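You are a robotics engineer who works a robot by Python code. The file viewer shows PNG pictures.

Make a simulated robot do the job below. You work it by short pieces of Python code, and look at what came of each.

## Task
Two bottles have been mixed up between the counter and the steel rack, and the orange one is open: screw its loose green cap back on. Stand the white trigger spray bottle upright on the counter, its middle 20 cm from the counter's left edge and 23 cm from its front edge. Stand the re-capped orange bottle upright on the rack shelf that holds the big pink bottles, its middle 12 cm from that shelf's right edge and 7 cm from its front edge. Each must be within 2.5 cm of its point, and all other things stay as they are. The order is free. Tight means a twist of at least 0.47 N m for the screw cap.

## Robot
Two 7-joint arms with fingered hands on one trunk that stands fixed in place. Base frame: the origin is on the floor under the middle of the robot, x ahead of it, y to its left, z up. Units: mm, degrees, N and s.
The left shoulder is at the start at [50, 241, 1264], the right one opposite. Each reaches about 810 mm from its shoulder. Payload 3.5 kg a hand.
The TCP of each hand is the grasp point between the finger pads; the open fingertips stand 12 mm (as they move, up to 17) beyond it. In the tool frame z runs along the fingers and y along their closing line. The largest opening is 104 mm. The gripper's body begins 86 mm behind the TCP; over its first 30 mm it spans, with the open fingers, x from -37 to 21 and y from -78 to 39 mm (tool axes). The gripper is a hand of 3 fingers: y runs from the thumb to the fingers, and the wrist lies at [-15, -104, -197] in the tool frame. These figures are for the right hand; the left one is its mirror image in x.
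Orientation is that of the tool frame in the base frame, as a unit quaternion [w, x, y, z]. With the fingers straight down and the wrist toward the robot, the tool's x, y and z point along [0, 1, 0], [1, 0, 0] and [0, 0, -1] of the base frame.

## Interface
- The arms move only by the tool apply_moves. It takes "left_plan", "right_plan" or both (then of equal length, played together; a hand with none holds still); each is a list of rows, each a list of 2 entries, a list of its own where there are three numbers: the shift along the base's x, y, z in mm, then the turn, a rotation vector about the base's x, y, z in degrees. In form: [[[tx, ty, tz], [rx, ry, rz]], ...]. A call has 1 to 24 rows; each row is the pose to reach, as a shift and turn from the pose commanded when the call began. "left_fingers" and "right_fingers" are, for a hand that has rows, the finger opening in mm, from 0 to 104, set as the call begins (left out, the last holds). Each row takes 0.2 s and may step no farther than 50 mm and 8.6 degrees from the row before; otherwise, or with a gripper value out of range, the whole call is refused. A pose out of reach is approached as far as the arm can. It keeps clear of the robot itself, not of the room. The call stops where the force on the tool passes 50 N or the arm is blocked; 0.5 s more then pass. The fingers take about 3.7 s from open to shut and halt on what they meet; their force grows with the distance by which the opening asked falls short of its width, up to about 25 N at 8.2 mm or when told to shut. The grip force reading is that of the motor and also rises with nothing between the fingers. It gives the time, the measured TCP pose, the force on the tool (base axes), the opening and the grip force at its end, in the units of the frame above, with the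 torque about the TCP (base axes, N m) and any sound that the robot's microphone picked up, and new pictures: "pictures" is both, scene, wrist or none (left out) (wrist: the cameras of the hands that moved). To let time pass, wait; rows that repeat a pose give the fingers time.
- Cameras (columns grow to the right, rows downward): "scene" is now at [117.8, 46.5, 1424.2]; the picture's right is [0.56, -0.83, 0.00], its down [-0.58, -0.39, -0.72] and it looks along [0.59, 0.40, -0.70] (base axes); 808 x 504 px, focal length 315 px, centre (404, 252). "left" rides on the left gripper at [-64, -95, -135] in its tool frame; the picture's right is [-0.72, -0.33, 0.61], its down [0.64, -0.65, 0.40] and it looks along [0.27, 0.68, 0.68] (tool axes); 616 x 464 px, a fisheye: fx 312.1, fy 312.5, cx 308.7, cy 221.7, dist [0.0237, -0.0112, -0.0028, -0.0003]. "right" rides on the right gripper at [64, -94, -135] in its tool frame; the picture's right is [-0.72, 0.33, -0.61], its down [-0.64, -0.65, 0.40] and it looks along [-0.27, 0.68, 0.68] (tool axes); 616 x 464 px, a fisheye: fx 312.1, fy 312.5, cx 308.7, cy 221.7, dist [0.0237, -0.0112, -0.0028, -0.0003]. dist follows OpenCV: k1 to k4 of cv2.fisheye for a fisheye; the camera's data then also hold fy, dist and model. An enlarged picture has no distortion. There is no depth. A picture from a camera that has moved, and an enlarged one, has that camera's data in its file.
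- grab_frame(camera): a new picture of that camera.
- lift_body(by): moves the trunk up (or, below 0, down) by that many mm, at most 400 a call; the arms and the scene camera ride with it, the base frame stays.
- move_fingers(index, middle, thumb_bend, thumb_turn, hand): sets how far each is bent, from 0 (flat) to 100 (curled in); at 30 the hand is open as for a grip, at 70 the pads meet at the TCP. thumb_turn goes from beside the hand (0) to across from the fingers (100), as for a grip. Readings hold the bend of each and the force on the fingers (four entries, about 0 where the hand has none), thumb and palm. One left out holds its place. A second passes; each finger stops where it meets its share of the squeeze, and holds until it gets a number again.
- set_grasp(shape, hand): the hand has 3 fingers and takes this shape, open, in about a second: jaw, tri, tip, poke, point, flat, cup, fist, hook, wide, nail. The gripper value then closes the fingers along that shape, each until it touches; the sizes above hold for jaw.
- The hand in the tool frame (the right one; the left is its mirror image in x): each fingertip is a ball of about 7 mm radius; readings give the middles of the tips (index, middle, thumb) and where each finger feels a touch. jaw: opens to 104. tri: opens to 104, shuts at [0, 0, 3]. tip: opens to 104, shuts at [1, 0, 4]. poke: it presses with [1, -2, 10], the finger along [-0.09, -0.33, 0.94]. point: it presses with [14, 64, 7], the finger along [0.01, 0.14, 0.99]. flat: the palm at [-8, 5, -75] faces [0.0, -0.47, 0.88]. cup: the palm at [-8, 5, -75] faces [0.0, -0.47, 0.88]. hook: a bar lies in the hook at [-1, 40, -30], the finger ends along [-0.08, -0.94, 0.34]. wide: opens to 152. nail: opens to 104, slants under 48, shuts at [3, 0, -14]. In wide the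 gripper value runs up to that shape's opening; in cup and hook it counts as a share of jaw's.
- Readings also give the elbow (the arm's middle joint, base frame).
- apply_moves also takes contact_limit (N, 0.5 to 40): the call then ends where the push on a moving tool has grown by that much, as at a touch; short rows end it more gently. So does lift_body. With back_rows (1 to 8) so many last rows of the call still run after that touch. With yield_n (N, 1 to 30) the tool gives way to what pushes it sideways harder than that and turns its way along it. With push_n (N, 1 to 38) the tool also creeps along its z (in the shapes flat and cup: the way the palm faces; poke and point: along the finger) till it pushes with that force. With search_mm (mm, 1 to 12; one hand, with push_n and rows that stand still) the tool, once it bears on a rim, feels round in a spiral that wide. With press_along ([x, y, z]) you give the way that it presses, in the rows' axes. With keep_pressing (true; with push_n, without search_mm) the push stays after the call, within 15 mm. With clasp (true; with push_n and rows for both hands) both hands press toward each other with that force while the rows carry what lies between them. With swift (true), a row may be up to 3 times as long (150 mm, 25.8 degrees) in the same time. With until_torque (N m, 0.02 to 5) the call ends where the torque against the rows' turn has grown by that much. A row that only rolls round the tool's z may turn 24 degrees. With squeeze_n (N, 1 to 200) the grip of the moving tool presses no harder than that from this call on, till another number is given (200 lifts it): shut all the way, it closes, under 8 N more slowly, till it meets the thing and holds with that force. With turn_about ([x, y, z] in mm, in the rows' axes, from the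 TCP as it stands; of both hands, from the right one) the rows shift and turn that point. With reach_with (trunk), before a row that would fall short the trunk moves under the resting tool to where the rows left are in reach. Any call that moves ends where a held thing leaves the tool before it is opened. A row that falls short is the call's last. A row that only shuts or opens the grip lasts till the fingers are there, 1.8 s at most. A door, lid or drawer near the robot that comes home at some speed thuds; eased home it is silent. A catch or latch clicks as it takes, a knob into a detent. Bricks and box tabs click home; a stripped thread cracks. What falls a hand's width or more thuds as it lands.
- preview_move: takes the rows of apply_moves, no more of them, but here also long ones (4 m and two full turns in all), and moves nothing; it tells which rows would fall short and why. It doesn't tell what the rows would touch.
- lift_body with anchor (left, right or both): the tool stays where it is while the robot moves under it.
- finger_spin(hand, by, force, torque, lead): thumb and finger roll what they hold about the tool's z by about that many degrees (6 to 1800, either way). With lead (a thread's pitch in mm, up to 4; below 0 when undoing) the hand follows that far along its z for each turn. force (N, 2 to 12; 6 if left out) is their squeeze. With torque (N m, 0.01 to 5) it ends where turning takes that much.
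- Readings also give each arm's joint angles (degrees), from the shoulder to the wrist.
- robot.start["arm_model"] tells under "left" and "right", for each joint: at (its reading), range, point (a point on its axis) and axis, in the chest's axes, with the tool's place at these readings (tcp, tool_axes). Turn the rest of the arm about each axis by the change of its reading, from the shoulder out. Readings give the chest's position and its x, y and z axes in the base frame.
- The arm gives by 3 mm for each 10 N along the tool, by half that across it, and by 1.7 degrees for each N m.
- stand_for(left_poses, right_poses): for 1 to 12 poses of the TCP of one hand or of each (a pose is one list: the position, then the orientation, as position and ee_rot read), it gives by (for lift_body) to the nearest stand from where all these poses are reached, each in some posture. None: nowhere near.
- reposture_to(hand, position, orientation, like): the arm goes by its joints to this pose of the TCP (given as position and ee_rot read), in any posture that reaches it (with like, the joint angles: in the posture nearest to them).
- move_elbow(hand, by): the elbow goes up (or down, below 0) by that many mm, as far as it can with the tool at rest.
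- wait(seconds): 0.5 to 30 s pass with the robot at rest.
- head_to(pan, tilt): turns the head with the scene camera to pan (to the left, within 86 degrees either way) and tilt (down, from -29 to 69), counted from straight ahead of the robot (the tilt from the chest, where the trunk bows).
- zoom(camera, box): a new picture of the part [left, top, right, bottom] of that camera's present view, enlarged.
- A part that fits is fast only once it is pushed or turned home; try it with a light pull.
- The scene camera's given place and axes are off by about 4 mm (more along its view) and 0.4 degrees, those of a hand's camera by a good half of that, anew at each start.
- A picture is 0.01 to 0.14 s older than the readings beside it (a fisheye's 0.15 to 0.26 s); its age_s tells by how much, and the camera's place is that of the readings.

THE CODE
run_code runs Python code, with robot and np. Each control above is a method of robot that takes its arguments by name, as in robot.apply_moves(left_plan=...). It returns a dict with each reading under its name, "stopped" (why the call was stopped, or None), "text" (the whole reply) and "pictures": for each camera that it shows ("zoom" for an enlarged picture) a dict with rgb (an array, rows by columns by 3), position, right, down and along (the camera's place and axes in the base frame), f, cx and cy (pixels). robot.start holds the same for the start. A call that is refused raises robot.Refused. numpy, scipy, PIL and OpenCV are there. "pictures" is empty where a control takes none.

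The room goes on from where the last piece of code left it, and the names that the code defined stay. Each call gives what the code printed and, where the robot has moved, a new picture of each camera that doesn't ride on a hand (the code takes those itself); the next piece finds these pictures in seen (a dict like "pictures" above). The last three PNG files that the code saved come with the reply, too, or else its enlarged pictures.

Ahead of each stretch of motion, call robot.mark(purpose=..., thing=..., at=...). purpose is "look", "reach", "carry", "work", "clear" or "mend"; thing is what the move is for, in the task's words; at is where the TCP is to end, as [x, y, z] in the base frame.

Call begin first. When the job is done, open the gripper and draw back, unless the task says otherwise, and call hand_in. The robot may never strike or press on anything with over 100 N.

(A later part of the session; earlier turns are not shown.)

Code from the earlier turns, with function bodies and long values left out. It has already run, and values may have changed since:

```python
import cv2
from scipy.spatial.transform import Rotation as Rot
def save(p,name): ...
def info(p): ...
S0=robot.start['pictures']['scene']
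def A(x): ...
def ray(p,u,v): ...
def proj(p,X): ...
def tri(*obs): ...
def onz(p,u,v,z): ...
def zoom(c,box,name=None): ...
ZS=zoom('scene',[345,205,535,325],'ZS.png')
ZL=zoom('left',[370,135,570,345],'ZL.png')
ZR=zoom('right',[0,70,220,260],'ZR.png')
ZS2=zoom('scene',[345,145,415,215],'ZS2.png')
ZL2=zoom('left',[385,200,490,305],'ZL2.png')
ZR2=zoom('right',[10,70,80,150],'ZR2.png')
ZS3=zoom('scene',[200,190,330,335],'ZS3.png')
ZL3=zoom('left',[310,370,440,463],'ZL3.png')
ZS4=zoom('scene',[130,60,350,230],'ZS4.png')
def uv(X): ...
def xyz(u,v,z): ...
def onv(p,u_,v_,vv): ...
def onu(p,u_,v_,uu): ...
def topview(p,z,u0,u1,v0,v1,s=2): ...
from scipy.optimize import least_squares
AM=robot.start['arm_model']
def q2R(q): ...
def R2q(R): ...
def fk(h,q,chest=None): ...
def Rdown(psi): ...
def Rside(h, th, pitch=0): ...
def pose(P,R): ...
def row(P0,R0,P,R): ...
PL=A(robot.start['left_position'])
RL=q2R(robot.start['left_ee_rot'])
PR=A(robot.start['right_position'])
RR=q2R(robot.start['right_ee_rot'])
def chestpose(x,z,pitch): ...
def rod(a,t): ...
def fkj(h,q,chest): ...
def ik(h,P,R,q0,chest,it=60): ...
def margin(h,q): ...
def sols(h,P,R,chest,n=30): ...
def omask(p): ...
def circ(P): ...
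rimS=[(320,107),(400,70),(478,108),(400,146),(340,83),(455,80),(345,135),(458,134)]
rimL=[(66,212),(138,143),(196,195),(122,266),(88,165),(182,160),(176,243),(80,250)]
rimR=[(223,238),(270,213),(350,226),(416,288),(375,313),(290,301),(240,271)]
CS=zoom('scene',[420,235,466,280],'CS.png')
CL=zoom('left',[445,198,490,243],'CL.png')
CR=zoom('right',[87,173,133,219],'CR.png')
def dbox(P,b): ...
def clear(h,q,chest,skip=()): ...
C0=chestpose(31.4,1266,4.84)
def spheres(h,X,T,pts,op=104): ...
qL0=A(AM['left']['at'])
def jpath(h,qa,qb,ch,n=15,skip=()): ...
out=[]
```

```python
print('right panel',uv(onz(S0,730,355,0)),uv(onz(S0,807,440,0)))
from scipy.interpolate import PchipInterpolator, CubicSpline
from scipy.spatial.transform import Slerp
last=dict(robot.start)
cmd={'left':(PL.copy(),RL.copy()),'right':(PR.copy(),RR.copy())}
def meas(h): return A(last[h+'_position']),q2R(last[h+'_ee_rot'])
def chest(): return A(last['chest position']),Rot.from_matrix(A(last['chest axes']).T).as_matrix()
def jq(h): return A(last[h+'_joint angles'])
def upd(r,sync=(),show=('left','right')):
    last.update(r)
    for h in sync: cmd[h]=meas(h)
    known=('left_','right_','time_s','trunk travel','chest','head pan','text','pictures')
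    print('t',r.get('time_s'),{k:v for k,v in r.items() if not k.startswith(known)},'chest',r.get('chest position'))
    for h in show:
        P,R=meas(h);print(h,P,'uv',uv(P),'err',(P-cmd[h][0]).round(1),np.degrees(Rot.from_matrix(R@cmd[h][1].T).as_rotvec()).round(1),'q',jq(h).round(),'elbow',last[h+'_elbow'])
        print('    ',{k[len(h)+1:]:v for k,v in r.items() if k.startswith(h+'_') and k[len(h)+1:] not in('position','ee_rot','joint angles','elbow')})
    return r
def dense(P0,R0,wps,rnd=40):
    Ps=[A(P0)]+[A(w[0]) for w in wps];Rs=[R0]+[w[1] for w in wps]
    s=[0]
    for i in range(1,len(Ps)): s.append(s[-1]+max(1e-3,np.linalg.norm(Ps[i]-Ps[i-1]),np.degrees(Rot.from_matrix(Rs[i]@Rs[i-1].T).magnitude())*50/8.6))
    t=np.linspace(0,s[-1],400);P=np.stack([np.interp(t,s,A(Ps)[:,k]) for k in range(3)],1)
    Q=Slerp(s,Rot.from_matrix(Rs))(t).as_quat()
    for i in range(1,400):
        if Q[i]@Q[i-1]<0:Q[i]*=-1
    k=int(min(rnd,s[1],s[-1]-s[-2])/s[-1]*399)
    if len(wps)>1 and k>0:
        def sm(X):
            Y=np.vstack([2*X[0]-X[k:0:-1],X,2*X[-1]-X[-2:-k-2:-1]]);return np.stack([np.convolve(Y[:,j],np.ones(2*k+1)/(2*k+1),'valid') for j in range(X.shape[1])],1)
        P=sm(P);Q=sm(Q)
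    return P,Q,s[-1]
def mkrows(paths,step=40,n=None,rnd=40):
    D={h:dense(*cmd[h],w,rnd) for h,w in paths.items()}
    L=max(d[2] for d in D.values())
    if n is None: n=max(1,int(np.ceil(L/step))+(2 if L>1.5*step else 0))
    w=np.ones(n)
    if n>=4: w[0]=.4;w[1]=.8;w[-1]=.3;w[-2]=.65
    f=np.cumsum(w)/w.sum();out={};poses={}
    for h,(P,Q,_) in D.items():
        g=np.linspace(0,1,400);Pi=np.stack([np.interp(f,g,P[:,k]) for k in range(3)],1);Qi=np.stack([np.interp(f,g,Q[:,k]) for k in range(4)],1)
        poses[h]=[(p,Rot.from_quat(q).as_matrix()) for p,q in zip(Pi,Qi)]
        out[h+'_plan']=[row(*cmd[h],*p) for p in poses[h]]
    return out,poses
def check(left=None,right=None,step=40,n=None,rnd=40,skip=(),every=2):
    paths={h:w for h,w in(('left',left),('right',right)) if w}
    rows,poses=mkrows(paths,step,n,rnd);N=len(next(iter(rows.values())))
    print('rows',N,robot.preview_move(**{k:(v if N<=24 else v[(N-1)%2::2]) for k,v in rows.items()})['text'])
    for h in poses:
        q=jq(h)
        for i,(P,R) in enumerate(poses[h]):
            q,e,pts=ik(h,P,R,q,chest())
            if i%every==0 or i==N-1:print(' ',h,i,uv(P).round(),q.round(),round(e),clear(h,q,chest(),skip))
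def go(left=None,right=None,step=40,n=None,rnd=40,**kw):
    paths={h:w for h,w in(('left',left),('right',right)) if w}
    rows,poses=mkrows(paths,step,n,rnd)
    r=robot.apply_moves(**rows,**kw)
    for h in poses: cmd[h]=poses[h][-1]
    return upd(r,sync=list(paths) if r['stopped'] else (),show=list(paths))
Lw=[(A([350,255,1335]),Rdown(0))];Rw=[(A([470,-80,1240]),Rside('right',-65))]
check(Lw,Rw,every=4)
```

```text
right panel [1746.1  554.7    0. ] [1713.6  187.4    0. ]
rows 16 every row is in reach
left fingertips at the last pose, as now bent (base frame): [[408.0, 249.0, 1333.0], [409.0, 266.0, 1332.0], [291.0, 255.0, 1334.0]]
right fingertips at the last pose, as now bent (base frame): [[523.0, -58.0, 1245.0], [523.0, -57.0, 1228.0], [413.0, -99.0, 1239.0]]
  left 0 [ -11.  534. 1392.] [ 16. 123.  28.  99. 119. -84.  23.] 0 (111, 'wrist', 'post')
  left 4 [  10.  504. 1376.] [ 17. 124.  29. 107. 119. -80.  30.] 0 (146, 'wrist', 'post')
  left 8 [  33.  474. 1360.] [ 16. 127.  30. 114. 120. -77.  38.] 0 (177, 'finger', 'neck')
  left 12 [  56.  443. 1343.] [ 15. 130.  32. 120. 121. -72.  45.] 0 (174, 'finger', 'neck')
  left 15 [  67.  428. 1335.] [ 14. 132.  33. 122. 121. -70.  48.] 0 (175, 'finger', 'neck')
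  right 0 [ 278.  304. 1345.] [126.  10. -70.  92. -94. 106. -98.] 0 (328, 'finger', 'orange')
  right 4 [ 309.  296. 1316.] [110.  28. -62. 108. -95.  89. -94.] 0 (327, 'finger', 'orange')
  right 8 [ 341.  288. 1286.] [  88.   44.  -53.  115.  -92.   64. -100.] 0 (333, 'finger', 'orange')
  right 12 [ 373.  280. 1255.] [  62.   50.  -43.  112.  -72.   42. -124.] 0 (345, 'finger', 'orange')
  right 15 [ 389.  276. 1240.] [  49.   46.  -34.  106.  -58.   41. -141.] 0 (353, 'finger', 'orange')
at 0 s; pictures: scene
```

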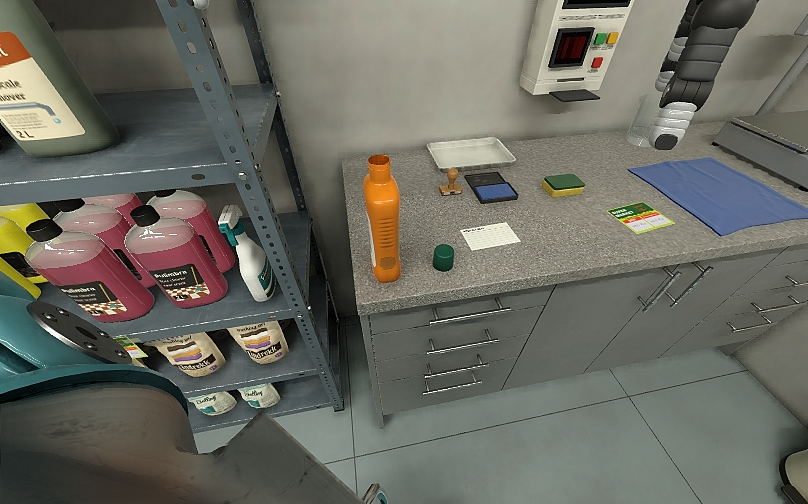

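```python
SP0=zoom('scene',[205,198,290,305])
CAP=xyz(228.5,580.5,930)
robot.mark(purpose='reach',thing='green cap',at=CAP.round().tolist())
r=go(Lw,Rw,left_fingers=76,pictures='wrist')
L1=r['pictures']['left'];R1=r['pictures']['right']
save(np.hstack([L1['rgb'],R1['rgb']]),'w.png')
qa=jq('left')
for Pb,pb in (([420,190,1280],35),([430,200,1280],40),([450,200,1280],45)):
    qb,e,pts=ik('left',A(Pb),Rdown(pb),[145,30,-125,115,95,-80,100],chest());print(Pb,qb.round(),jpath('left',qa,qb,chest()))
```

```text
t 3.9 {'stopped': None, "left joints allow a turn about the tool's z of": [140.0, -70.0], "right joints allow a turn about the tool's z of": [140.0, -30.0]} chest [31.5, 0.9, 1265.8]
left [ 349.7  254.9 1336.2] uv [  67.   427.5 1336.2] err [-0.3 -0.1  1.2] [0. 0. 0.] q [ 14. 132.  33. 122. 121. -70.  48.] elbow [40.2, 454.9, 1480.6]
     {'wrist_force': [0.6, -0.3, 0.3], 'torque': [0.0, 0.03, -0.02], 'finger_gap': 77.3, 'finger_force': 0.0, 'shape': 'jaw', 'bend': [41.0, 41.0, 40.0, 99.0], 'finger forces': [0.0, 0.0, 0.1, 0.0, 0.1, 0.1], 'fingertips': [[-6.3, 45.7, 4.7], [10.5, 45.0, 4.3], [0.3, -45.2, 2.4]]}
right [ 471.1  -81.2 1238.8] uv [ 390.5  275.7 1238.8] err [ 1.1 -1.2 -1.2] [-0.3 -0.3 -0.2] q [  50.   47.  -36.  106.  -56.   40. -142.] elbow [223.6, -450.5, 1126.2]
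     {'wrist_force': [-0.3, -0.4, 0.4], 'torque': [0.0, 0.0, -0.02], 'finger_gap': 103.7, 'finger_force': 0.1, 'shape': 'jaw', 'bend': [30.0, 30.0, 30.0, 97.0], 'finger forces': [0.0, 0.0, 0.1, 0.1, 0.0, 0.1], 'fingertips': [[6.0, 57.3, 3.5], [-10.9, 58.9, 5.2], [-0.2, -57.6, 1.7]]}
[420, 190, 1280] [ 158.   33. -120.  115.  103.  -89.  102.] ((89, 'fore', 'post'), 90, 20, 368)
[430, 200, 1280] [ 157.   32. -122.  112.  103.  -90.  104.] ((82, 'fore', 'post'), 94, 25, 378)
[450, 200, 1280] [ 155.   29. -123.  106.  103.  -91.  106.] ((68, 'fore', 'post'), 99, 31, 402)
at 4 s; pictures: scene, w.png
```

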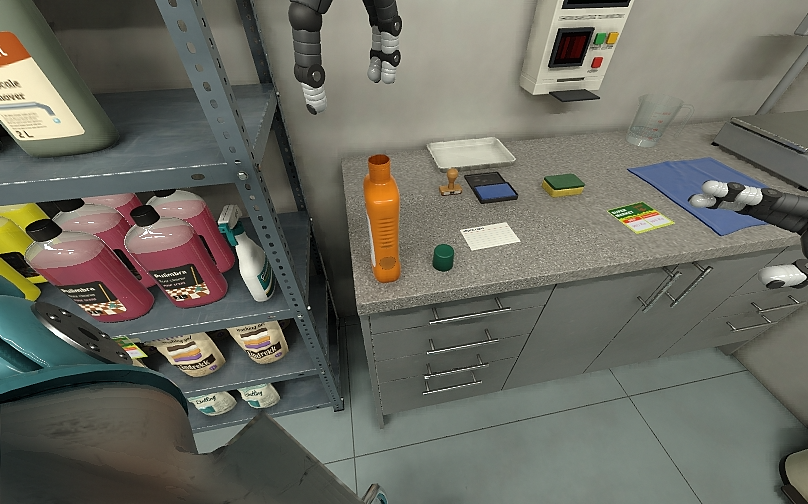

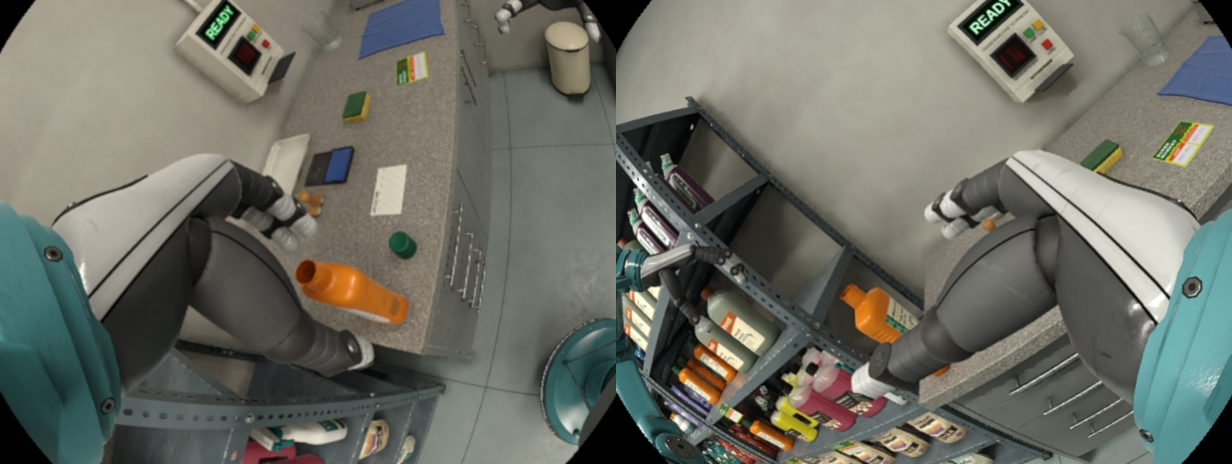

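```python
SPL=zoom('left',[240,395,365,462],'a.png')
ORR=zoom('right',[210,270,345,390],'b.png')
NL1=zoom('left',[285,245,345,300])
NR1=zoom('right',[212,272,262,322])
CL1=zoom('left',[360,155,440,270])
Pb=A([430,200,1280]);Rb=Rdown(40)
qb,e,pts=ik('left',Pb,Rb,[145,30,-125,115,95,-80,100],chest())
r=robot.reposture_to(hand='left',position=Pb.tolist(),orientation=R2q(Rb),like=qb.tolist())
cmd['left']=(Pb,Rb);upd(r,show=['left'])
Lw=[(xyz(228.5,578,1120),Rdown(85)),(xyz(228.5,580.5,1000),Rdown(85))]
check(Lw,rnd=80,every=1)
```

```text
Traceback (most recent call last):
  File "code20", line 8, in <module>
    r=robot.reposture_to(hand='left',position=Pb.tolist(),orientation=R2q(Rb),like=qb.tolist())
Refused: it found no way there; nothing moved
at 4 s; pictures: scene, a.png, b.png
```

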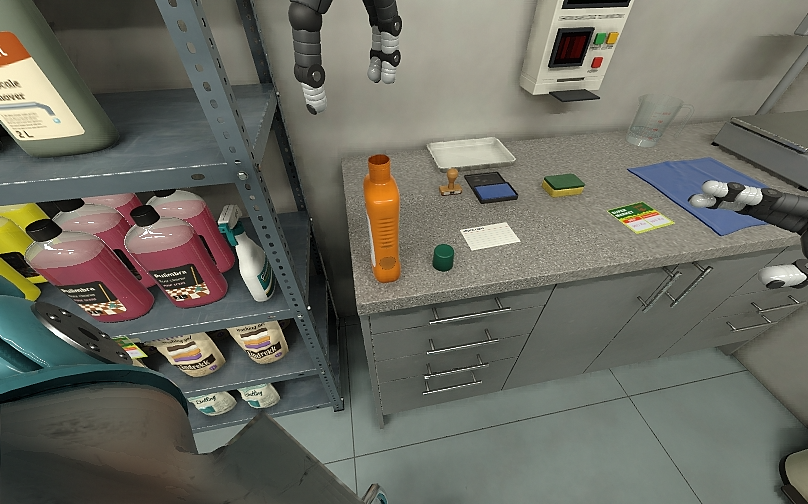

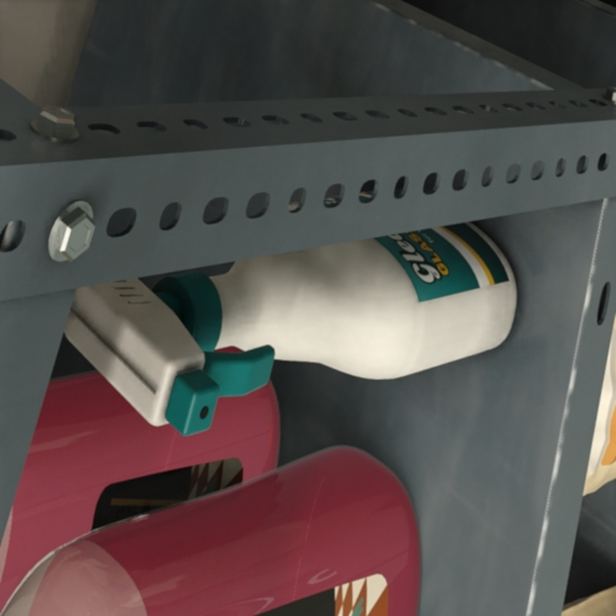

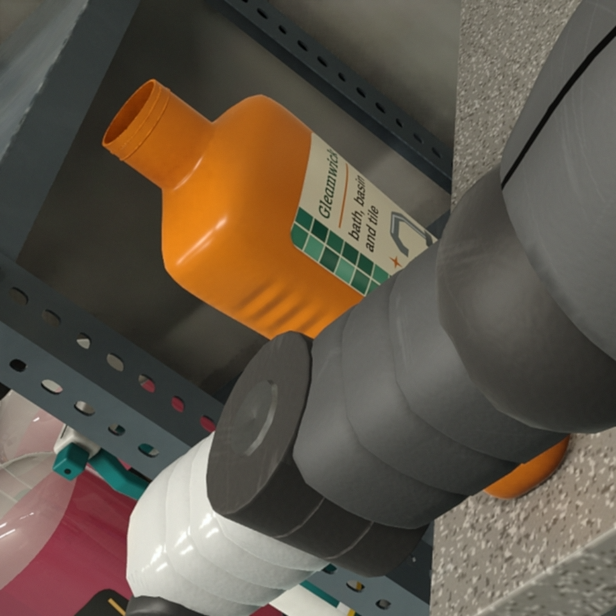

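```python
cands=[]
for Pb in ([430,200,1280],[430,170,1230],[400,160,1200],[460,160,1200],[380,220,1280],[440,140,1150]):
  for pb in (0,20,40):
    for seed in ([130,35,-95,115,90,-95,100],[110,35,-80,115,80,-100,100]):
      qb,e,pts=ik('left',A(Pb),Rdown(pb),seed,chest())
      if e<1:
        jp=jpath('left',qa,qb,chest());cands.append((Pb,pb,qb,jp));print(len(cands)-1,Pb,pb,qb.round(),round(margin('left',qb)),jp)
```

```text
0 [430, 200, 1280] 0 [133.  51. -90. 118.  91. -90.  67.] 25 ((84, 'finger', 'neck'), 112, 11, 323)
1 [430, 200, 1280] 0 [ 118.   50.  -73.  118.   86. -100.   66.] 15 ((72, 'finger', 'neck'), 118, 17, 335)
2 [430, 200, 1280] 20 [ 136.   45.  -94.  117.   90. -100.   88.] 15 ((68, 'finger', 'neck'), 112, 19, 333)
3 [430, 200, 1280] 20 [ 121.   44.  -77.  117.   84. -111.   87.] 4 ((54, 'finger', 'neck'), 122, 27, 348)
4 [430, 200, 1280] 40 [ 138.   38.  -98.  112.   93. -108.  107.] 7 ((56, 'finger', 'neck'), 112, 29, 348)
5 [430, 200, 1280] 40 [ 130.   38.  -88.  112.   89. -115.  107.] 0 ((45, 'finger', 'neck'), 119, 34, 354)
6 [430, 170, 1230] 0 [129.  48. -93. 124.  85. -86.  76.] 20 ((61, 'finger', 'neck'), 111, 1, 345)
7 [430, 170, 1230] 0 [114.  47. -76. 124.  80. -97.  75.] 18 ((48, 'finger', 'neck'), 120, 4, 360)
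8 [430, 170, 1230] 20 [131.  41. -97. 122.  86. -96.  97.] 19 ((53, 'finger', 'neck'), 110, 6, 353)
9 [430, 170, 1230] 20 [ 117.   41.  -80.  122.   80. -108.   96.] 7 ((33, 'finger', 'neck'), 124, 12, 369)
10 [430, 170, 1230] 40 [ 133.   33. -100.  116.   90. -105.  116.] 10 ((45, 'finger', 'neck'), 110, 13, 365)
11 [430, 170, 1230] 40 [ 121.   34.  -87.  116.   85. -115.  115.] 0 ((32, 'finger', 'neck'), 122, 19, 374)
12 [400, 160, 1200] 0 [128.  49. -95. 133.  83. -86.  85.] 11 ((60, 'finger', 'neck'), 107, 0, 341)
13 [400, 160, 1200] 0 [112.  48. -78. 133.  79. -97.  83.] 11 ((46, 'finger', 'neck'), 117, 0, 353)
14 [400, 160, 1200] 20 [130.  40. -98. 130.  85. -96. 106.] 14 ((55, 'finger', 'neck'), 105, 1, 346)
15 [400, 160, 1200] 20 [ 115.   40.  -81.  130.   80. -109.  105.] 6 ((43, 'finger', 'neck'), 119, 5, 358)
16 [400, 160, 1200] 40 [ 132.   33. -100.  124.   92. -104.  125.] 11 ((56, 'finger', 'neck'), 102, 6, 356)
17 [400, 160, 1200] 40 [ 120.   33.  -87.  124.   87. -115.  125.] 0 ((41, 'finger', 'orange'), 115, 9, 359)
18 [460, 160, 1200] 0 [124.  45. -97. 120.  79. -82.  76.] 24 ((37, 'finger', 'neck'), 122, 0, 386)
19 [460, 160, 1200] 0 [110.  45. -80. 120.  74. -93.  74.] 22 ((21, 'finger', 'neck'), 134, 2, 403)
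20 [460, 160, 1200] 20 [ 127.   38. -100.  118.   80.  -92.   97.] 23 ((28, 'finger', 'neck'), 122, 5, 393)
21 [460, 160, 1200] 20 [ 113.   38.  -84.  118.   74. -104.   95.] 11 ((8, 'finger', 'neck'), 137, 9, 411)
22 [460, 160, 1200] 40 [ 128.   30. -103.  112.   85. -101.  115.] 14 ((23, 'finger', 'neck'), 121, 12, 406)
23 [460, 160, 1200] 40 [ 115.   31.  -86.  112.   77. -114.  113.] 1 ((6, 'finger', 'neck'), 139, 17, 422)
24 [380, 220, 1280] 0 [136.  59. -88. 127.  96. -93.  69.] 17 ((97, 'finger', 'neck'), 104, 8, 273)
25 [380, 220, 1280] 0 [ 120.   57.  -69.  127.   92. -103.   70.] 12 ((89, 'finger', 'neck'), 107, 13, 279)
26 [380, 220, 1280] 20 [ 139.   52.  -91.  127.   95. -103.   91.] 12 ((85, 'finger', 'neck'), 104, 15, 282)
27 [380, 220, 1280] 20 [ 123.   50.  -73.  127.   91. -114.   91.] 1 ((75, 'finger', 'neck'), 110, 23, 291)
28 [380, 220, 1280] 40 [ 141.   44.  -95.  123.   98. -111.  111.] 4 ((77, 'finger', 'neck'), 103, 23, 296)
29 [380, 220, 1280] 40 [ 136.   44.  -89.  123.   97. -115.  111.] 0 ((73, 'finger', 'neck'), 106, 26, 297)
30 [440, 140, 1150] 0 [ 121.   43. -101.  128.   72.  -81.   87.] 16 ((23, 'finger', 'neck'), 125, 0, 408)
31 [440, 140, 1150] 0 [106.  43. -84. 128.  68. -92.  83.] 16 ((7, 'finger', 'neck'), 138, 0, 424)
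32 [440, 140, 1150] 20 [ 123.   35. -103.  125.   76.  -91.  108.] 19 ((21, 'finger', 'neck'), 122, 0, 412)
33 [440, 140, 1150] 20 [ 109.   36.  -87.  125.   70. -103.  104.] 12 ((4, 'finger', 'neck'), 138, 2, 428)
34 [440, 140, 1150] 40 [ 124.   27. -105.  118.   83.  -99.  126.] 16 ((20, 'finger', 'neck'), 118, 5, 423)
35 [440, 140, 1150] 40 [ 110.   29.  -89.  118.   75. -113.  123.] 2 ((-3, 'finger', 'orange'), 137, 7, 433)
at 4 s; pictures: none, as the robot has not moved
```

```python
for i in (0,24,26,25):
    Pb,pb,qb,jp=cands[i];Pb=A(Pb);Rb=Rdown(pb)
    try:
        r=robot.reposture_to(hand='left',position=Pb.tolist(),orientation=R2q(Rb),like=qb.tolist())
    except robot.Refused as ex:
        print(i,ex);continue
    cmd['left']=(Pb,Rb);upd(r,show=['left'])
    Lw=[(xyz(228.5,578,1120),Rdown(85)),(xyz(228.5,580.5,1000),Rdown(85))]
    check(Lw,rnd=80,every=1)
    break
```

```text
t 7.8 {'stopped': None} chest [31.6, 0.9, 1265.8]
left [ 430.1  200.2 1279.7] uv [ 162.6  445.7 1279.7] err [ 0.1  0.2 -0.3] [0.2 0.2 0.2] q [130.  51. -87. 118.  90. -92.  66.] elbow [220.2, 457.5, 1392.2]
     {'wrist_force': [0.7, -0.2, 1.0], 'torque': [0.02, -0.01, -0.02], 'finger_gap': 77.3, 'finger_force': 0.0, 'shape': 'jaw', 'bend': [41.0, 41.0, 40.0, 99.0], 'finger forces': [0.0, 0.0, 0.0, 0.0, 0.1, 0.0], 'fingertips': [[-6.3, 45.7, 4.7], [10.5, 45.0, 4.3], [0.3, -45.2, 2.4]]}
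rows 18 every row is in reach
left fingertips at the last pose, as now bent (base frame): [[582.0, 293.0, 996.0], [565.0, 295.0, 996.0], [568.0, 204.0, 997.0]]
  left 0 [ 165.  450. 1275.] [130.  51. -88. 118.  89. -93.  69.] 0 (107, 'upper', 'post')
  left 1 [ 169.  458. 1265.] [129.  50. -89. 118.  86. -94.  74.] 0 (106, 'upper', 'post')
  left 2 [ 174.  468. 1253.] [128.  48. -92. 117.  84. -96.  80.] 0 (105, 'upper', 'post')
  left 3 [ 179.  478. 1241.] [127.  46. -94. 115.  81. -97.  86.] 0 (99, 'finger', 'neck')
  left 4 [ 184.  488. 1228.] [126.  44. -96. 113.  80. -99.  92.] 0 (87, 'finger', 'neck')
  left 5 [ 189.  498. 1216.] [ 125.   42.  -98.  111.   78. -101.   98.] 0 (78, 'finger', 'neck')
  left 6 [ 194.  509. 1204.] [ 123.   39.  -99.  108.   77. -102.  103.] 0 (70, 'finger', 'neck')
  left 7 [ 199.  519. 1191.] [ 122.   37. -101.  104.   77. -104.  108.] 0 (65, 'finger', 'neck')
  left 8 [ 204.  529. 1179.] [ 120.   35. -102.  100.   77. -105.  112.] 0 (62, 'finger', 'neck')
  left 9 [ 209.  539. 1167.] [ 118.   32. -103.   95.   77. -106.  116.] 0 (56, 'finger', 'orange')
  left 10 [ 214.  550. 1154.] [ 116.   30. -104.   90.   77. -107.  120.] 0 (52, 'finger', 'orange')
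  left 11 [ 219.  560. 1142.] [ 114.   27. -105.   84.   77. -108.  123.] 0 (49, 'finger', 'orange')
  left 12 [ 224.  568. 1125.] [ 112.   25. -106.   78.   77. -108.  126.] 0 (49, 'finger', 'orange')
  left 13 [ 226.  574. 1101.] [ 109.   23. -107.   75.   77. -107.  128.] 0 (48, 'finger', 'orange')
  left 14 [ 228.  578. 1072.] [ 106.   22. -108.   72.   76. -105.  131.] 0 (48, 'finger', 'orange')
  left 15 [ 228.  580. 1036.] [ 102.   21. -109.   71.   75. -102.  132.] 0 (48, 'finger', 'orange')
  left 16 [ 228.  580. 1011.] [  99.   21. -110.   70.   73. -100.  133.] 0 (48, 'finger', 'orange')
  left 17 [ 228.  580. 1000.] [  98.   21. -110.   69.   73.  -99.  134.] 0 (47, 'finger', 'orange')
at 8 s; pictures: scene
```

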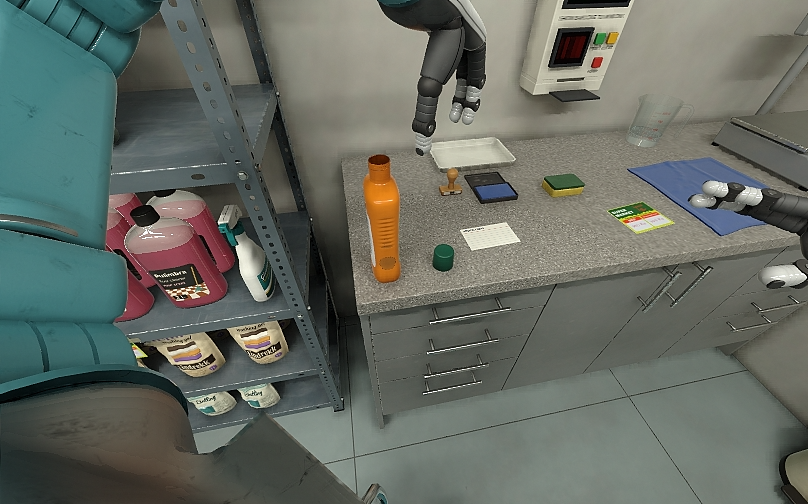

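```python
L2=robot.grab_frame(camera='left')['pictures']['left']
Lw=[(xyz(228.5,578,1110),Rdown(85)),(xyz(228.5,580.5,1000),Rdown(95))]
r=go(Lw,step=44,rnd=80,pictures='wrist')
L3=r['pictures']['left'];R3=robot.grab_frame(camera='right')['pictures']['right']
def drawcirc(im,p,C,rad,col=(255,0,0),n=48):
    a=np.linspace(0,2*np.pi,n,endpoint=False);q=proj(p,A(C)+rad*np.stack([np.cos(a),np.sin(a),0*a],1))
    for x,y in q: cv2.circle(im,(int(round(x)),int(round(y))),1,col,-1)
    return im
def zoomat(c,X,half,p=None):
    p=p or robot.grab_frame(camera=c)['pictures'][c];x,y=proj(p,X)[0];H,W=p['rgb'].shape[:2]
    return zoom(c,[int(max(0,x-half)),int(max(0,y-half)),int(min(W-1,x+half)),int(min(H-1,y+half))])
save(np.hstack([L3['rgb'],R3['rgb']]),'w.png')
CL3=zoomat('left',CAP,60,L3)
im=CL3['rgb'].copy();drawcirc(im,CL3,xyz(228.5,580.5,909),23.3);drawcirc(im,CL3,xyz(228.5,580.5,950),21.4);save(im,'a.png')
check([(xyz(228.5,580.5,934),Rdown(95))])
```

```text
t 11.4 {'stopped': None, "left joints allow a turn about the tool's z of": [120.0, -30.0]} chest [31.4, 1.2, 1266.1]
left [572.  248.2 999. ] uv [229. 580. 999.] err [-0.  -0.7 -1. ] [-0.   0.2 -0.2] q [ 100.   16. -116.   60.   82.  -99.  138.] elbow [347.0, 295.7, 1278.3]
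     {'wrist_force': [0.1, 0.1, 0.1], 'torque': [0.0, -0.01, -0.01], 'finger_gap': 77.3, 'finger_force': 0.0, 'shape': 'jaw', 'bend': [41.0, 41.0, 40.0, 99.0], 'finger forces': [0.0, 0.0, 0.1, 0.1, 0.0, 0.1], 'fingertips': [[-6.3, 45.7, 4.7], [10.5, 45.0, 4.3], [0.3, -45.2, 2.4]]}
rows 4 every row is in reach
left fingertips at the last pose, as now bent (base frame): [[574.0, 294.0, 930.0], [557.0, 293.0, 930.0], [576.0, 204.0, 931.0]]
  left 0 [228. 580. 988.] [  99.   15. -117.   61.   82.  -98.  139.] 0 (40, 'finger', 'orange')
  left 2 [228. 580. 943.] [  94.   14. -118.   56.   80.  -94.  139.] 0 (15, 'finger', 'counter')
  left 3 [228. 580. 934.] [  93.   13. -118.   55.   80.  -93.  139.] 0 (6, 'finger', 'counter')
at 11 s; pictures: scene, w.png, a.png
```

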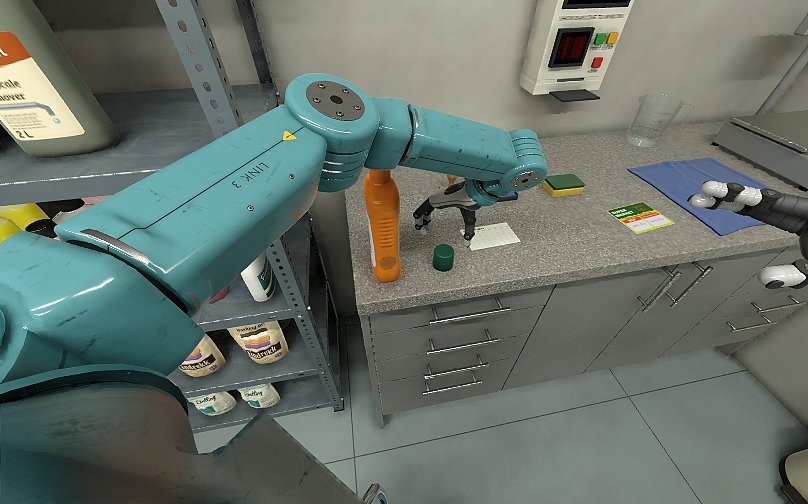

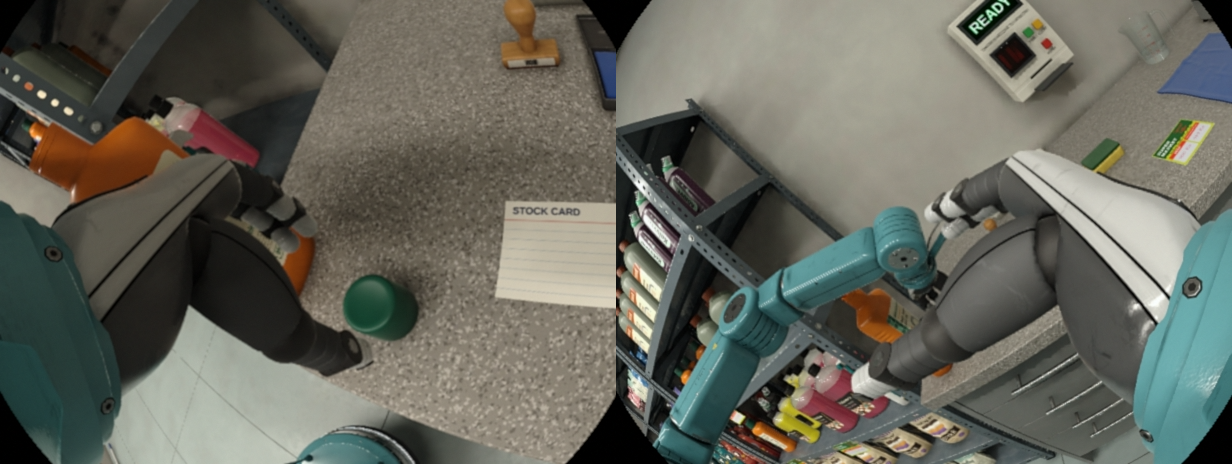

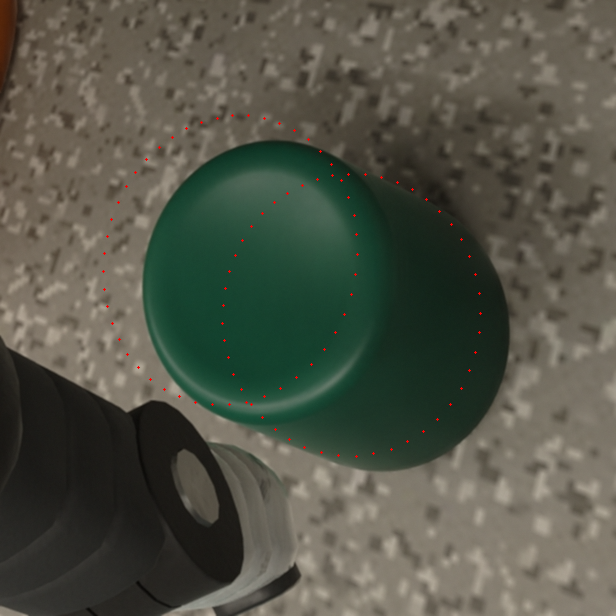

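```python
KL3=zoom('left',[470,180,615,325],'a.png')
save(CL1,'b.png')
save(np.hstack([NL1['rgb'],NR1['rgb']]),'c.png')
```

```text
at 11 s; pictures: a.png, b.png, c.png
```

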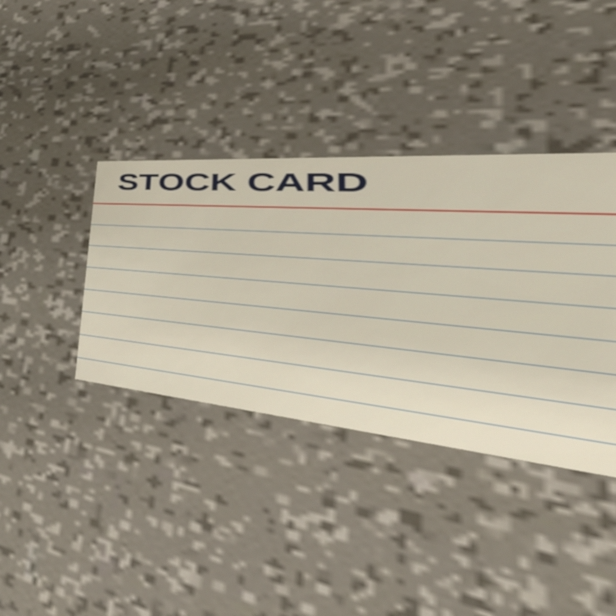

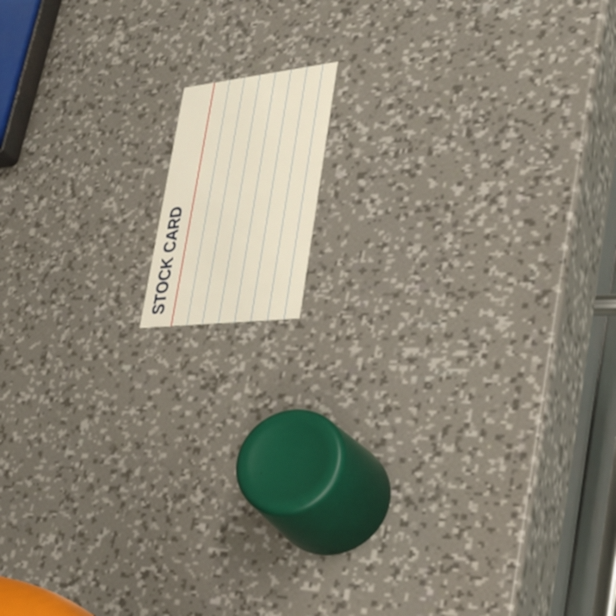

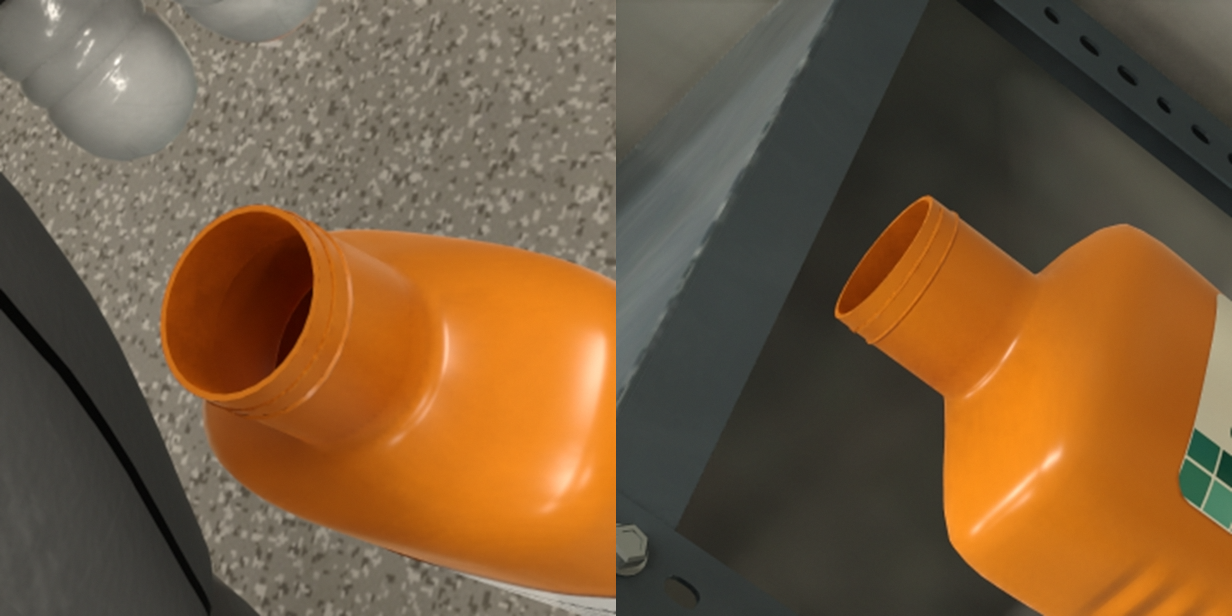

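```python
CAL={c:np.zeros(6) for c in 'slr'}
def fix(p,c,cal=None):
    k=(cal or CAL)[c];M=np.stack([A(p['right']),A(p['down']),A(p['along'])],1);M2=M@Rot.from_rotvec(np.radians(k[3:])).as_matrix()
    d=dict(p);d.update(position=A(p['position'])+M@k[:3],right=M2[:,0],down=M2[:,1],along=M2[:,2]);return d
PTS=dict(
 c0=[('s',ZS,488,105),('l',ZL,128.5,194),('r',ZR,486,354),('l',CL1,139.5,327.5),('l',KL3,97,161.5)],
 c1=[('s',ZS,682,73),('l',ZL,139,99),('r',ZR,575,361),('l',CL1,184,87.5)],
 c2=[('s',ZS,743,153),('l',ZL,210.5,86),('r',ZR,585,403),('l',CL1,338,62)],
 c3=[('s',CS,726,174),('l',CL,226,85),('r',ZR,495,402),('l',CL1,299.5,318.5),('l',KL3,75.5,379)],
 corner=[('s',ZS,55,419),('l',ZL,304,490),('r',ZR,141,485)],
 bolt_up=[('s',ZS4,412,343),('l',ZL3,141,143),('l',SPL,77,235),('r',NR1,12,546)],
 slot_lo=[('s',ZS3,426,441),('l',ZL3,466.5,257),('l',SPL,603.5,303)],
 slot_up=[('s',ZS4,280,346),('l',ZL3,68,375)],
 nozzle=[('s',ZS3,260,140),('l',ZL3,184,332),('l',SPL,204,412),('r',ORR,68,462)])
CIR=dict(neck=[('s',ZS2,rimS),('l',ZL2,rimL),('r',ZR2,rimR),('l',NL1,[(161,328),(256,204),(318,272),(218,402)]),('r',NR1,[(220,316),(313,195),(278,264),(255,247)])],
 capb=[('s',CS,[(286,325),(310,375),(360,404),(412,412),(470,400),(505,372),(519,340)]),('l',CL,[(240,400),(270,418),(310,423),(360,410),(395,378),(410,335)]),('r',CR,[(177,355),(200,412),(260,449),(320,457),(380,446),(425,412)]),('l',CL1,[(390.5,493),(330,554),(372,537)]),('l',CL3,[(510,330),(385,471),(475,425),(480,240)])])
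def ba():
    pn=list(PTS);cn=list(CIR)
    x0=np.r_[np.zeros(18),np.concatenate([tri(*[o[1:] for o in PTS[n]])[0] for n in pn]),488,347,1172,18,572,249,905,23.3]
    def res(x):
        cal={c:x[6*i:6*i+6] for i,c in enumerate('slr')};R=[cal['s']/A([3,3,5,.3,.3,.3]),cal['l']/A([1.6,1.6,2.5,.17,.17,.17]),cal['r']/A([1.6,1.6,2.5,.17,.17,.17])]
        for i,n in enumerate(pn):
            X=x[18+3*i:21+3*i]
            for c,p,a,b in PTS[n]:
                o,d=ray(fix(p,c,cal),a,b);R.append(np.cross(X-o,d)/(.5+np.linalg.norm(X-o)*.001))
            if n[0]=='c' and n!='corner': R.append([(X[2]-x[-2]-.4)/.3])
        for i,n in enumerate(cn):
            C=x[18+3*len(pn)+4*i:][:4]
            for c,p,Q in CIR[n]:
                pf=fix(p,c,cal);a=np.linspace(0,2*np.pi,720);E=C[:3]+C[3]*np.stack([np.cos(a),np.sin(a),0*a],1)
                for q in Q:
                    o,d=ray(pf,*q);j=np.linalg.norm(np.cross(E-o,d),axis=1).argmin();t=A([-np.sin(a[j]),np.cos(a[j]),0]);nn=np.cross(t,d);nn/=np.linalg.norm(nn)
                    R.append([(E[j]-o)@nn/(.5+np.linalg.norm(E[j]-o)*.001)])
        return np.concatenate(R)
    s=least_squares(res,x0,loss='soft_l1',diff_step=None,max_nfev=25);x=s.x;sd=np.sqrt(np.diag(np.linalg.inv(s.jac.T@s.jac)))
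    for i,c in enumerate('slr'): CAL[c]=x[6*i:6*i+6];print(c,CAL[c].round(2))
    for i,n in enumerate(pn): print(n,uv(x[18+3*i:21+3*i]),sd[18+3*i:21+3*i].round(1))
    for i,n in enumerate(cn): C=x[18+3*len(pn)+4*i:][:4];print(n,uv(C[:3]),C.round(1))
    print('rms',np.sqrt((s.fun**2).mean()),np.abs(s.fun).max())
ba()
```

```text
s [ 0.9  -1.2   2.56 -0.26  0.19  0.32]
l [-1.47 -0.75  0.37  0.04  0.42  0.19]
r [ 0.33 -0.68  2.43  0.    0.1   0.05]
c0 [305.3 682.5 908.5] [1.5 1.  2.6]
c1 [432.2 690.5 908.5] [1.9 1.1 2.6]
c2 [435.5 614.5 908.5] [1.7 1.1 2.6]
c3 [309.3 607.7 908.4] [1.2 0.9 2.6]
corner [ 31.6 504.3 909.6] [1.5 1.3 3.2]
bolt_up [-129.   647.  1134.4] [1.4 2.2 2. ]
slot_lo [-200.5  650.1  721.9] [2.  3.5 6.4]
slot_up [-201.8  652.2 1139.2] [1.5 2.7 2.9]
nozzle [-220.8  683.1  997.5] [1.5 2.5 2.8]
neck [ 103.3  591.6 1170.5] [ 491.4  345.3 1170.5   17.9]
capb [231.6 580.  908.1] [573.9 246.4 908.1  24.1]
rms 1.8301371853212691 23.15884518004104
at 11 s; pictures: none, as the robot has not moved
```

```python
for n in PTS: print(n,tri(*[(fix(p,c),a,b) for c,p,a,b in PTS[n]]))
for c,p,Q in CIR['capb']: print(c,circ([uv(onz(fix(p,c),*q,908)) for q in Q]))
for c,p,Q in CIR['neck']: print(c,circ([uv(onz(fix(p,c),*q,1170.5)) for q in Q]))
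print(info(KL3));print(info(L3));print(info(CL3))
```

```text
c0 (array([697.7, 266.6, 910.4]), [0.3, 0.2, 0.3, 1.6, 1.7])
c1 (array([793.9, 182.6, 908.4]), [0.7, 0.7, 0.5, 0.9])
c2 (array([741.7, 126.6, 909.3]), [0.7, 0.6, 0.1, 0.8])
c3 (array([648.4, 211.1, 908.2]), [0.4, 0.6, 1.0, 1.2, 0.2])
corner (array([379. , 334.3, 909.6]), [0.2, 0.2, 0.1])
bolt_up (array([ 376.9,  560.2, 1125.9]), [5.6, 10.4, 8.0, 20.7])
slot_lo (array([317.9, 601.4, 721.9]), [0.1, 0.7, 0.7])
slot_up (array([ 318.5,  603.8, 1139.2]), [0.0, 0.0])
nozzle (array([327. , 639. , 997.7]), [1.0, 0.6, 0.2, 1.4])
s (array([230.8, 579.6,  23.4]), 0.2)
l (array([230.5, 578.3,  22.6]), 0.2)
r (array([230.8, 578.5,  23.7]), 0.2)
l (array([229.6, 578.7,  21.7]), 0.0)
l (array([233. , 580.4,  23.1]), 0.0)
s (array([103.6, 590.9,  17.8]), 0.7)
l (array([103.2, 591.6,  17.9]), 0.1)
r (array([103.3, 592.1,  18. ]), 0.1)
l (array([103.4, 591.8,  17.9]), 0.2)
r (array([102.2, 591.6,  17. ]), 1.0)
{'position': [644.8, 159.5, 1133.5], 'right': [0.7417, -0.265, -0.6162], 'down': [-0.5844, -0.7061, -0.3997], 'along': [-0.3293, 0.6566, -0.6785], 'f': 616.6, 'cx': -349.5, 'cy': 207.3, 'age_s': 0.243}
{'position': [644.8, 159.5, 1133.5], 'right': [0.7417, -0.265, -0.6162], 'down': [-0.5844, -0.7061, -0.3997], 'along': [-0.3293, 0.6566, -0.6785], 'f': 312.1, 'cx': 308.7, 'cy': 221.7, 'fy': 312.5, 'dist': [0.0237, -0.0112, -0.0028, -0.0003], 'model': 'fisheye', 'age_s': 0.243}
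{'position': [644.8, 159.5, 1133.5], 'right': [0.7417, -0.265, -0.6162], 'down': [-0.5844, -0.7061, -0.3997], 'along': [-0.3293, 0.6566, -0.6785], 'f': 1387.1, 'cx': -14.7, 'cy': -99.3, 'age_s': 0.243}
at 11 s; pictures: none, as the robot has not moved
```

```python
PTS['bolt_up']=PTS['bolt_up'][:3]
CL3b=zoomat('left',CAP,60,L3)
g=lambda p:cv2.cvtColor(p['rgb'],cv2.COLOR_RGB2GRAY).astype(np.float32)
print(cv2.phaseCorrelate(g(CL3),g(CL3b)),info(CL3b))
ba()
for c,p,Q in CIR['capb']: print(c,circ([uv(onz(fix(p,c),*q,908)) for q in Q]))
for z in (946,948,950): print(circ([uv(onz(fix(CL3,'l'),*q,z)) for q in [(143,290),(275,141),(185,182),(175,385)]]))
```

```text
((0.5058318548809666, 0.5003381439629493), 1.03617016984375) {'position': [644.8, 159.5, 1133.5], 'right': [0.7417, -0.265, -0.6162], 'down': [-0.5844, -0.7061, -0.3997], 'along': [-0.3293, 0.6566, -0.6785], 'f': 1387.1, 'cx': -14.7, 'cy': -99.3, 'age_s': 0.243}
s [ 1.44 -0.96  2.06 -0.22  0.17  0.3 ]
l [-0.96 -1.05 -0.29  0.04  0.33  0.14]
r [ 0.26 -0.73  2.53  0.06  0.15  0.03]
c0 [305.7 683.  908.7] [1.4 1.  2.5]
c1 [432.8 691.2 908.6] [1.8 1.1 2.5]
c2 [436.1 615.  908.6] [1.6 1.1 2.5]
c3 [309.8 608.1 908.6] [1.1 0.9 2.5]
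corner [ 32.1 504.4 909.6] [1.5 1.3 3.2]
bolt_up [-128.1  643.9 1137.5] [1.5 2.2 2.6]
slot_lo [-200.2  649.8  722.6] [2.  3.4 6.3]
slot_up [-201.5  651.5 1139.8] [1.5 2.7 2.9]
nozzle [-220.8  683.1  997.4] [1.5 2.5 2.8]
neck [ 103.6  591.6 1170.7] [ 491.6  345.1 1170.7   17.9]
capb [232.  580.3 908.2] [574.4 246.2 908.2  24.1]
rms 0.4759769306665522 1.9434901319898332
s (array([231.3, 579.9,  23.3]), 0.2)
l (array([231.1, 578.7,  22.7]), 0.2)
r (array([231.4, 579. ,  23.8]), 0.2)
l (array([230. , 579.1,  21.8]), 0.0)
l (array([233.6, 580.6,  23. ]), 0.1)
(array([233.5, 580.1,  20.9]), 0.0)
(array([234.9, 580. ,  20.8]), 0.1)
(array([235.9, 579.8,  20.5]), 0.1)
at 11 s; pictures: 354_zoom.png
```

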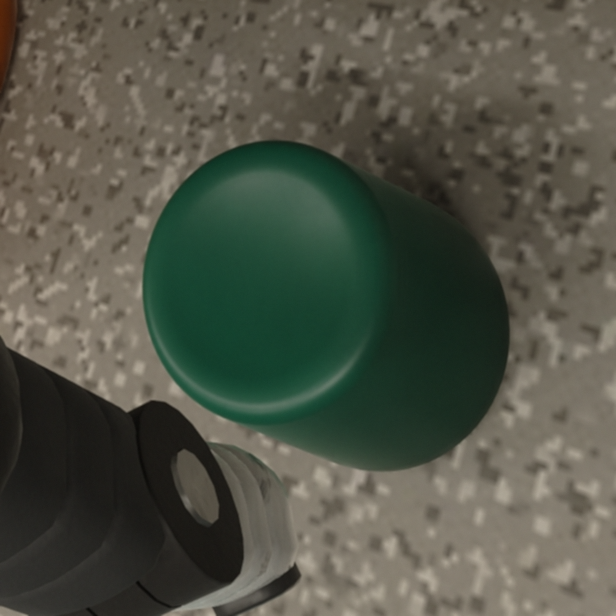

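```python
r=upd(robot.wait(seconds=0.5),show=['left'])
CL3b=zoomat('left',CAP,60,L3);KL3b=zoom('left',[470,180,615,325])
print(cv2.phaseCorrelate(g(CL3),g(CL3b)),info(CL3b))
```

```text
t 11.9 {'stopped': None} chest [31.4, 0.9, 1266.1]
left [572.  248.2 999.3] uv [229.  580.  999.3] err [-0.  -0.7 -0.7] [-0.   0.1 -0.2] q [ 100.   16. -116.   61.   82.  -99.  138.] elbow [347.0, 295.7, 1278.3]
     {'wrist_force': [-0.1, 0.6, 0.9], 'mean force': [-0.16, -0.04, 0.22], 'torque': [-0.01, 0.02, -0.01], 'finger_gap': 77.3, 'finger_force': 0.0, 'shape': 'jaw', 'bend': [41.0, 41.0, 40.0, 99.0], 'finger forces': [0.0, 0.0, 0.0, 0.0, 0.0, 0.0], 'fingertips': [[-6.3, 45.7, 4.7], [10.5, 45.0, 4.3], [0.3, -45.2, 2.4]]}
((0.4971408559994188, 0.5705422135853269), 0.277648960390625) {'position': [644.6, 159.3, 1133.8], 'right': [0.742, -0.2647, -0.616], 'down': [-0.5845, -0.7054, -0.4008], 'along': [-0.3285, 0.6574, -0.6781], 'f': 1387.1, 'cx': -14.7, 'cy': -99.3, 'age_s': 0.222}
at 12 s; pictures: scene, 356_zoom.png, 357_zoom.png
```

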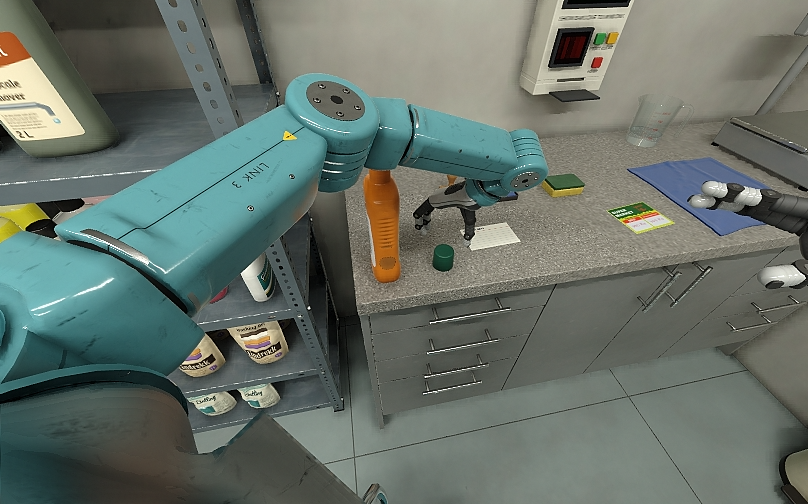

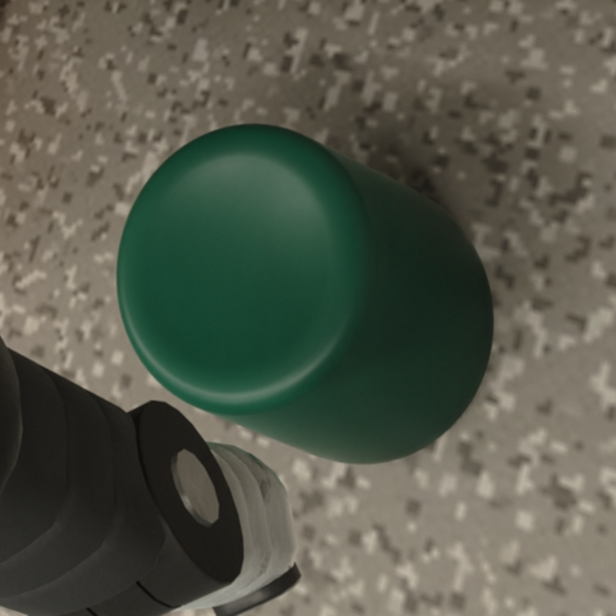

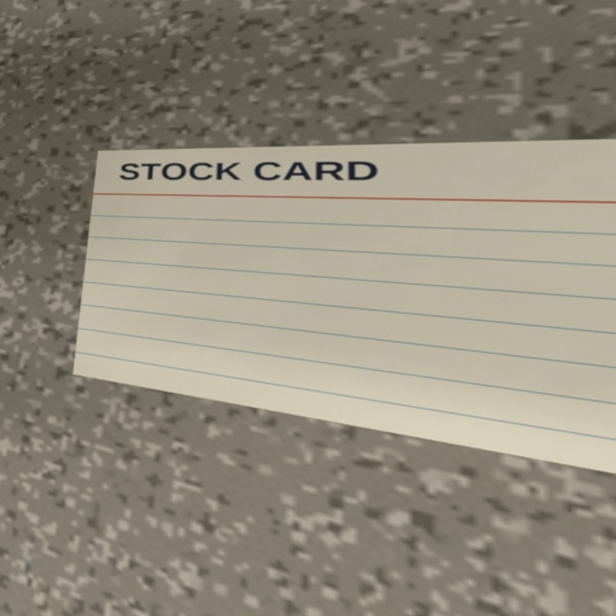

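```python
bad=[id(x) for x in (CL1,KL3,CL3,SPL,NR1,NL1,ORR)]
for D in (PTS,CIR):
    for n in D: D[n]=[o for o in D[n] if id(o[1]) not in bad]
PTS['c0'].append(('l',KL3b,97.5,151));PTS['c3'].append(('l',KL3b,73,374))
CIR['capb'].append(('l',CL3b,[(493.5,320),(365,464),(457,420),(464,228)]))
ba()
for c,p,Q in CIR['capb']: print(c,circ([uv(onz(fix(p,c),*q,908)) for q in Q]))
for z in (946,948,950): print(circ([uv(onz(fix(CL3b,'l'),*q,z)) for q in [(117,278),(252,124),(160,165),(152,376)]]))
```

```text
s [ 1.97 -0.11  1.22 -0.21  0.06  0.12]
l [-0.39  0.04 -1.88  0.    0.14  0.05]
r [-0.08  0.03  2.73  0.2   0.12  0.  ]
c0 [305.5 684.9 907.9] [1.3 0.9 2.8]
c1 [432.6 692.7 907.8] [1.9 1.3 2.8]
c2 [435.9 616.3 907.8] [1.7 1.3 2.8]
c3 [309.5 608.7 907.8] [1.1 1.  2.8]
corner [ 31.2 505.1 907. ] [1.5 1.4 3.9]
bolt_up [-130.3  644.5 1136.2] [1.7 2.7 3.5]
slot_lo [-203.1  651.2  717.4] [2.2 4.1 8.1]
slot_up [-204.2  651.9 1138.2] [1.6 3.4 3.7]
nozzle [-224.1  683.8  994.2] [1.8 3.9 5. ]
neck [ 102.8  592.3 1169.7] [ 491.5  346.1 1169.7   18. ]
capb [230.9 579.8 907.4] [573.2 246.7 907.4  23.5]
rms 0.2805676065932446 1.1578782932653466
s (array([230.4, 579.5,  23.4]), 0.2)
l (array([230. , 579.6,  22.7]), 0.3)
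r (array([230.8, 579.4,  23.8]), 0.3)
l (array([230.5, 579.8,  24. ]), 0.0)
(array([229. , 579.8,  21.7]), 0.1)
(array([230.3, 579.7,  21.5]), 0.1)
(array([231.5, 579.5,  21.3]), 0.1)
at 12 s; pictures: none, as the robot has not moved
```

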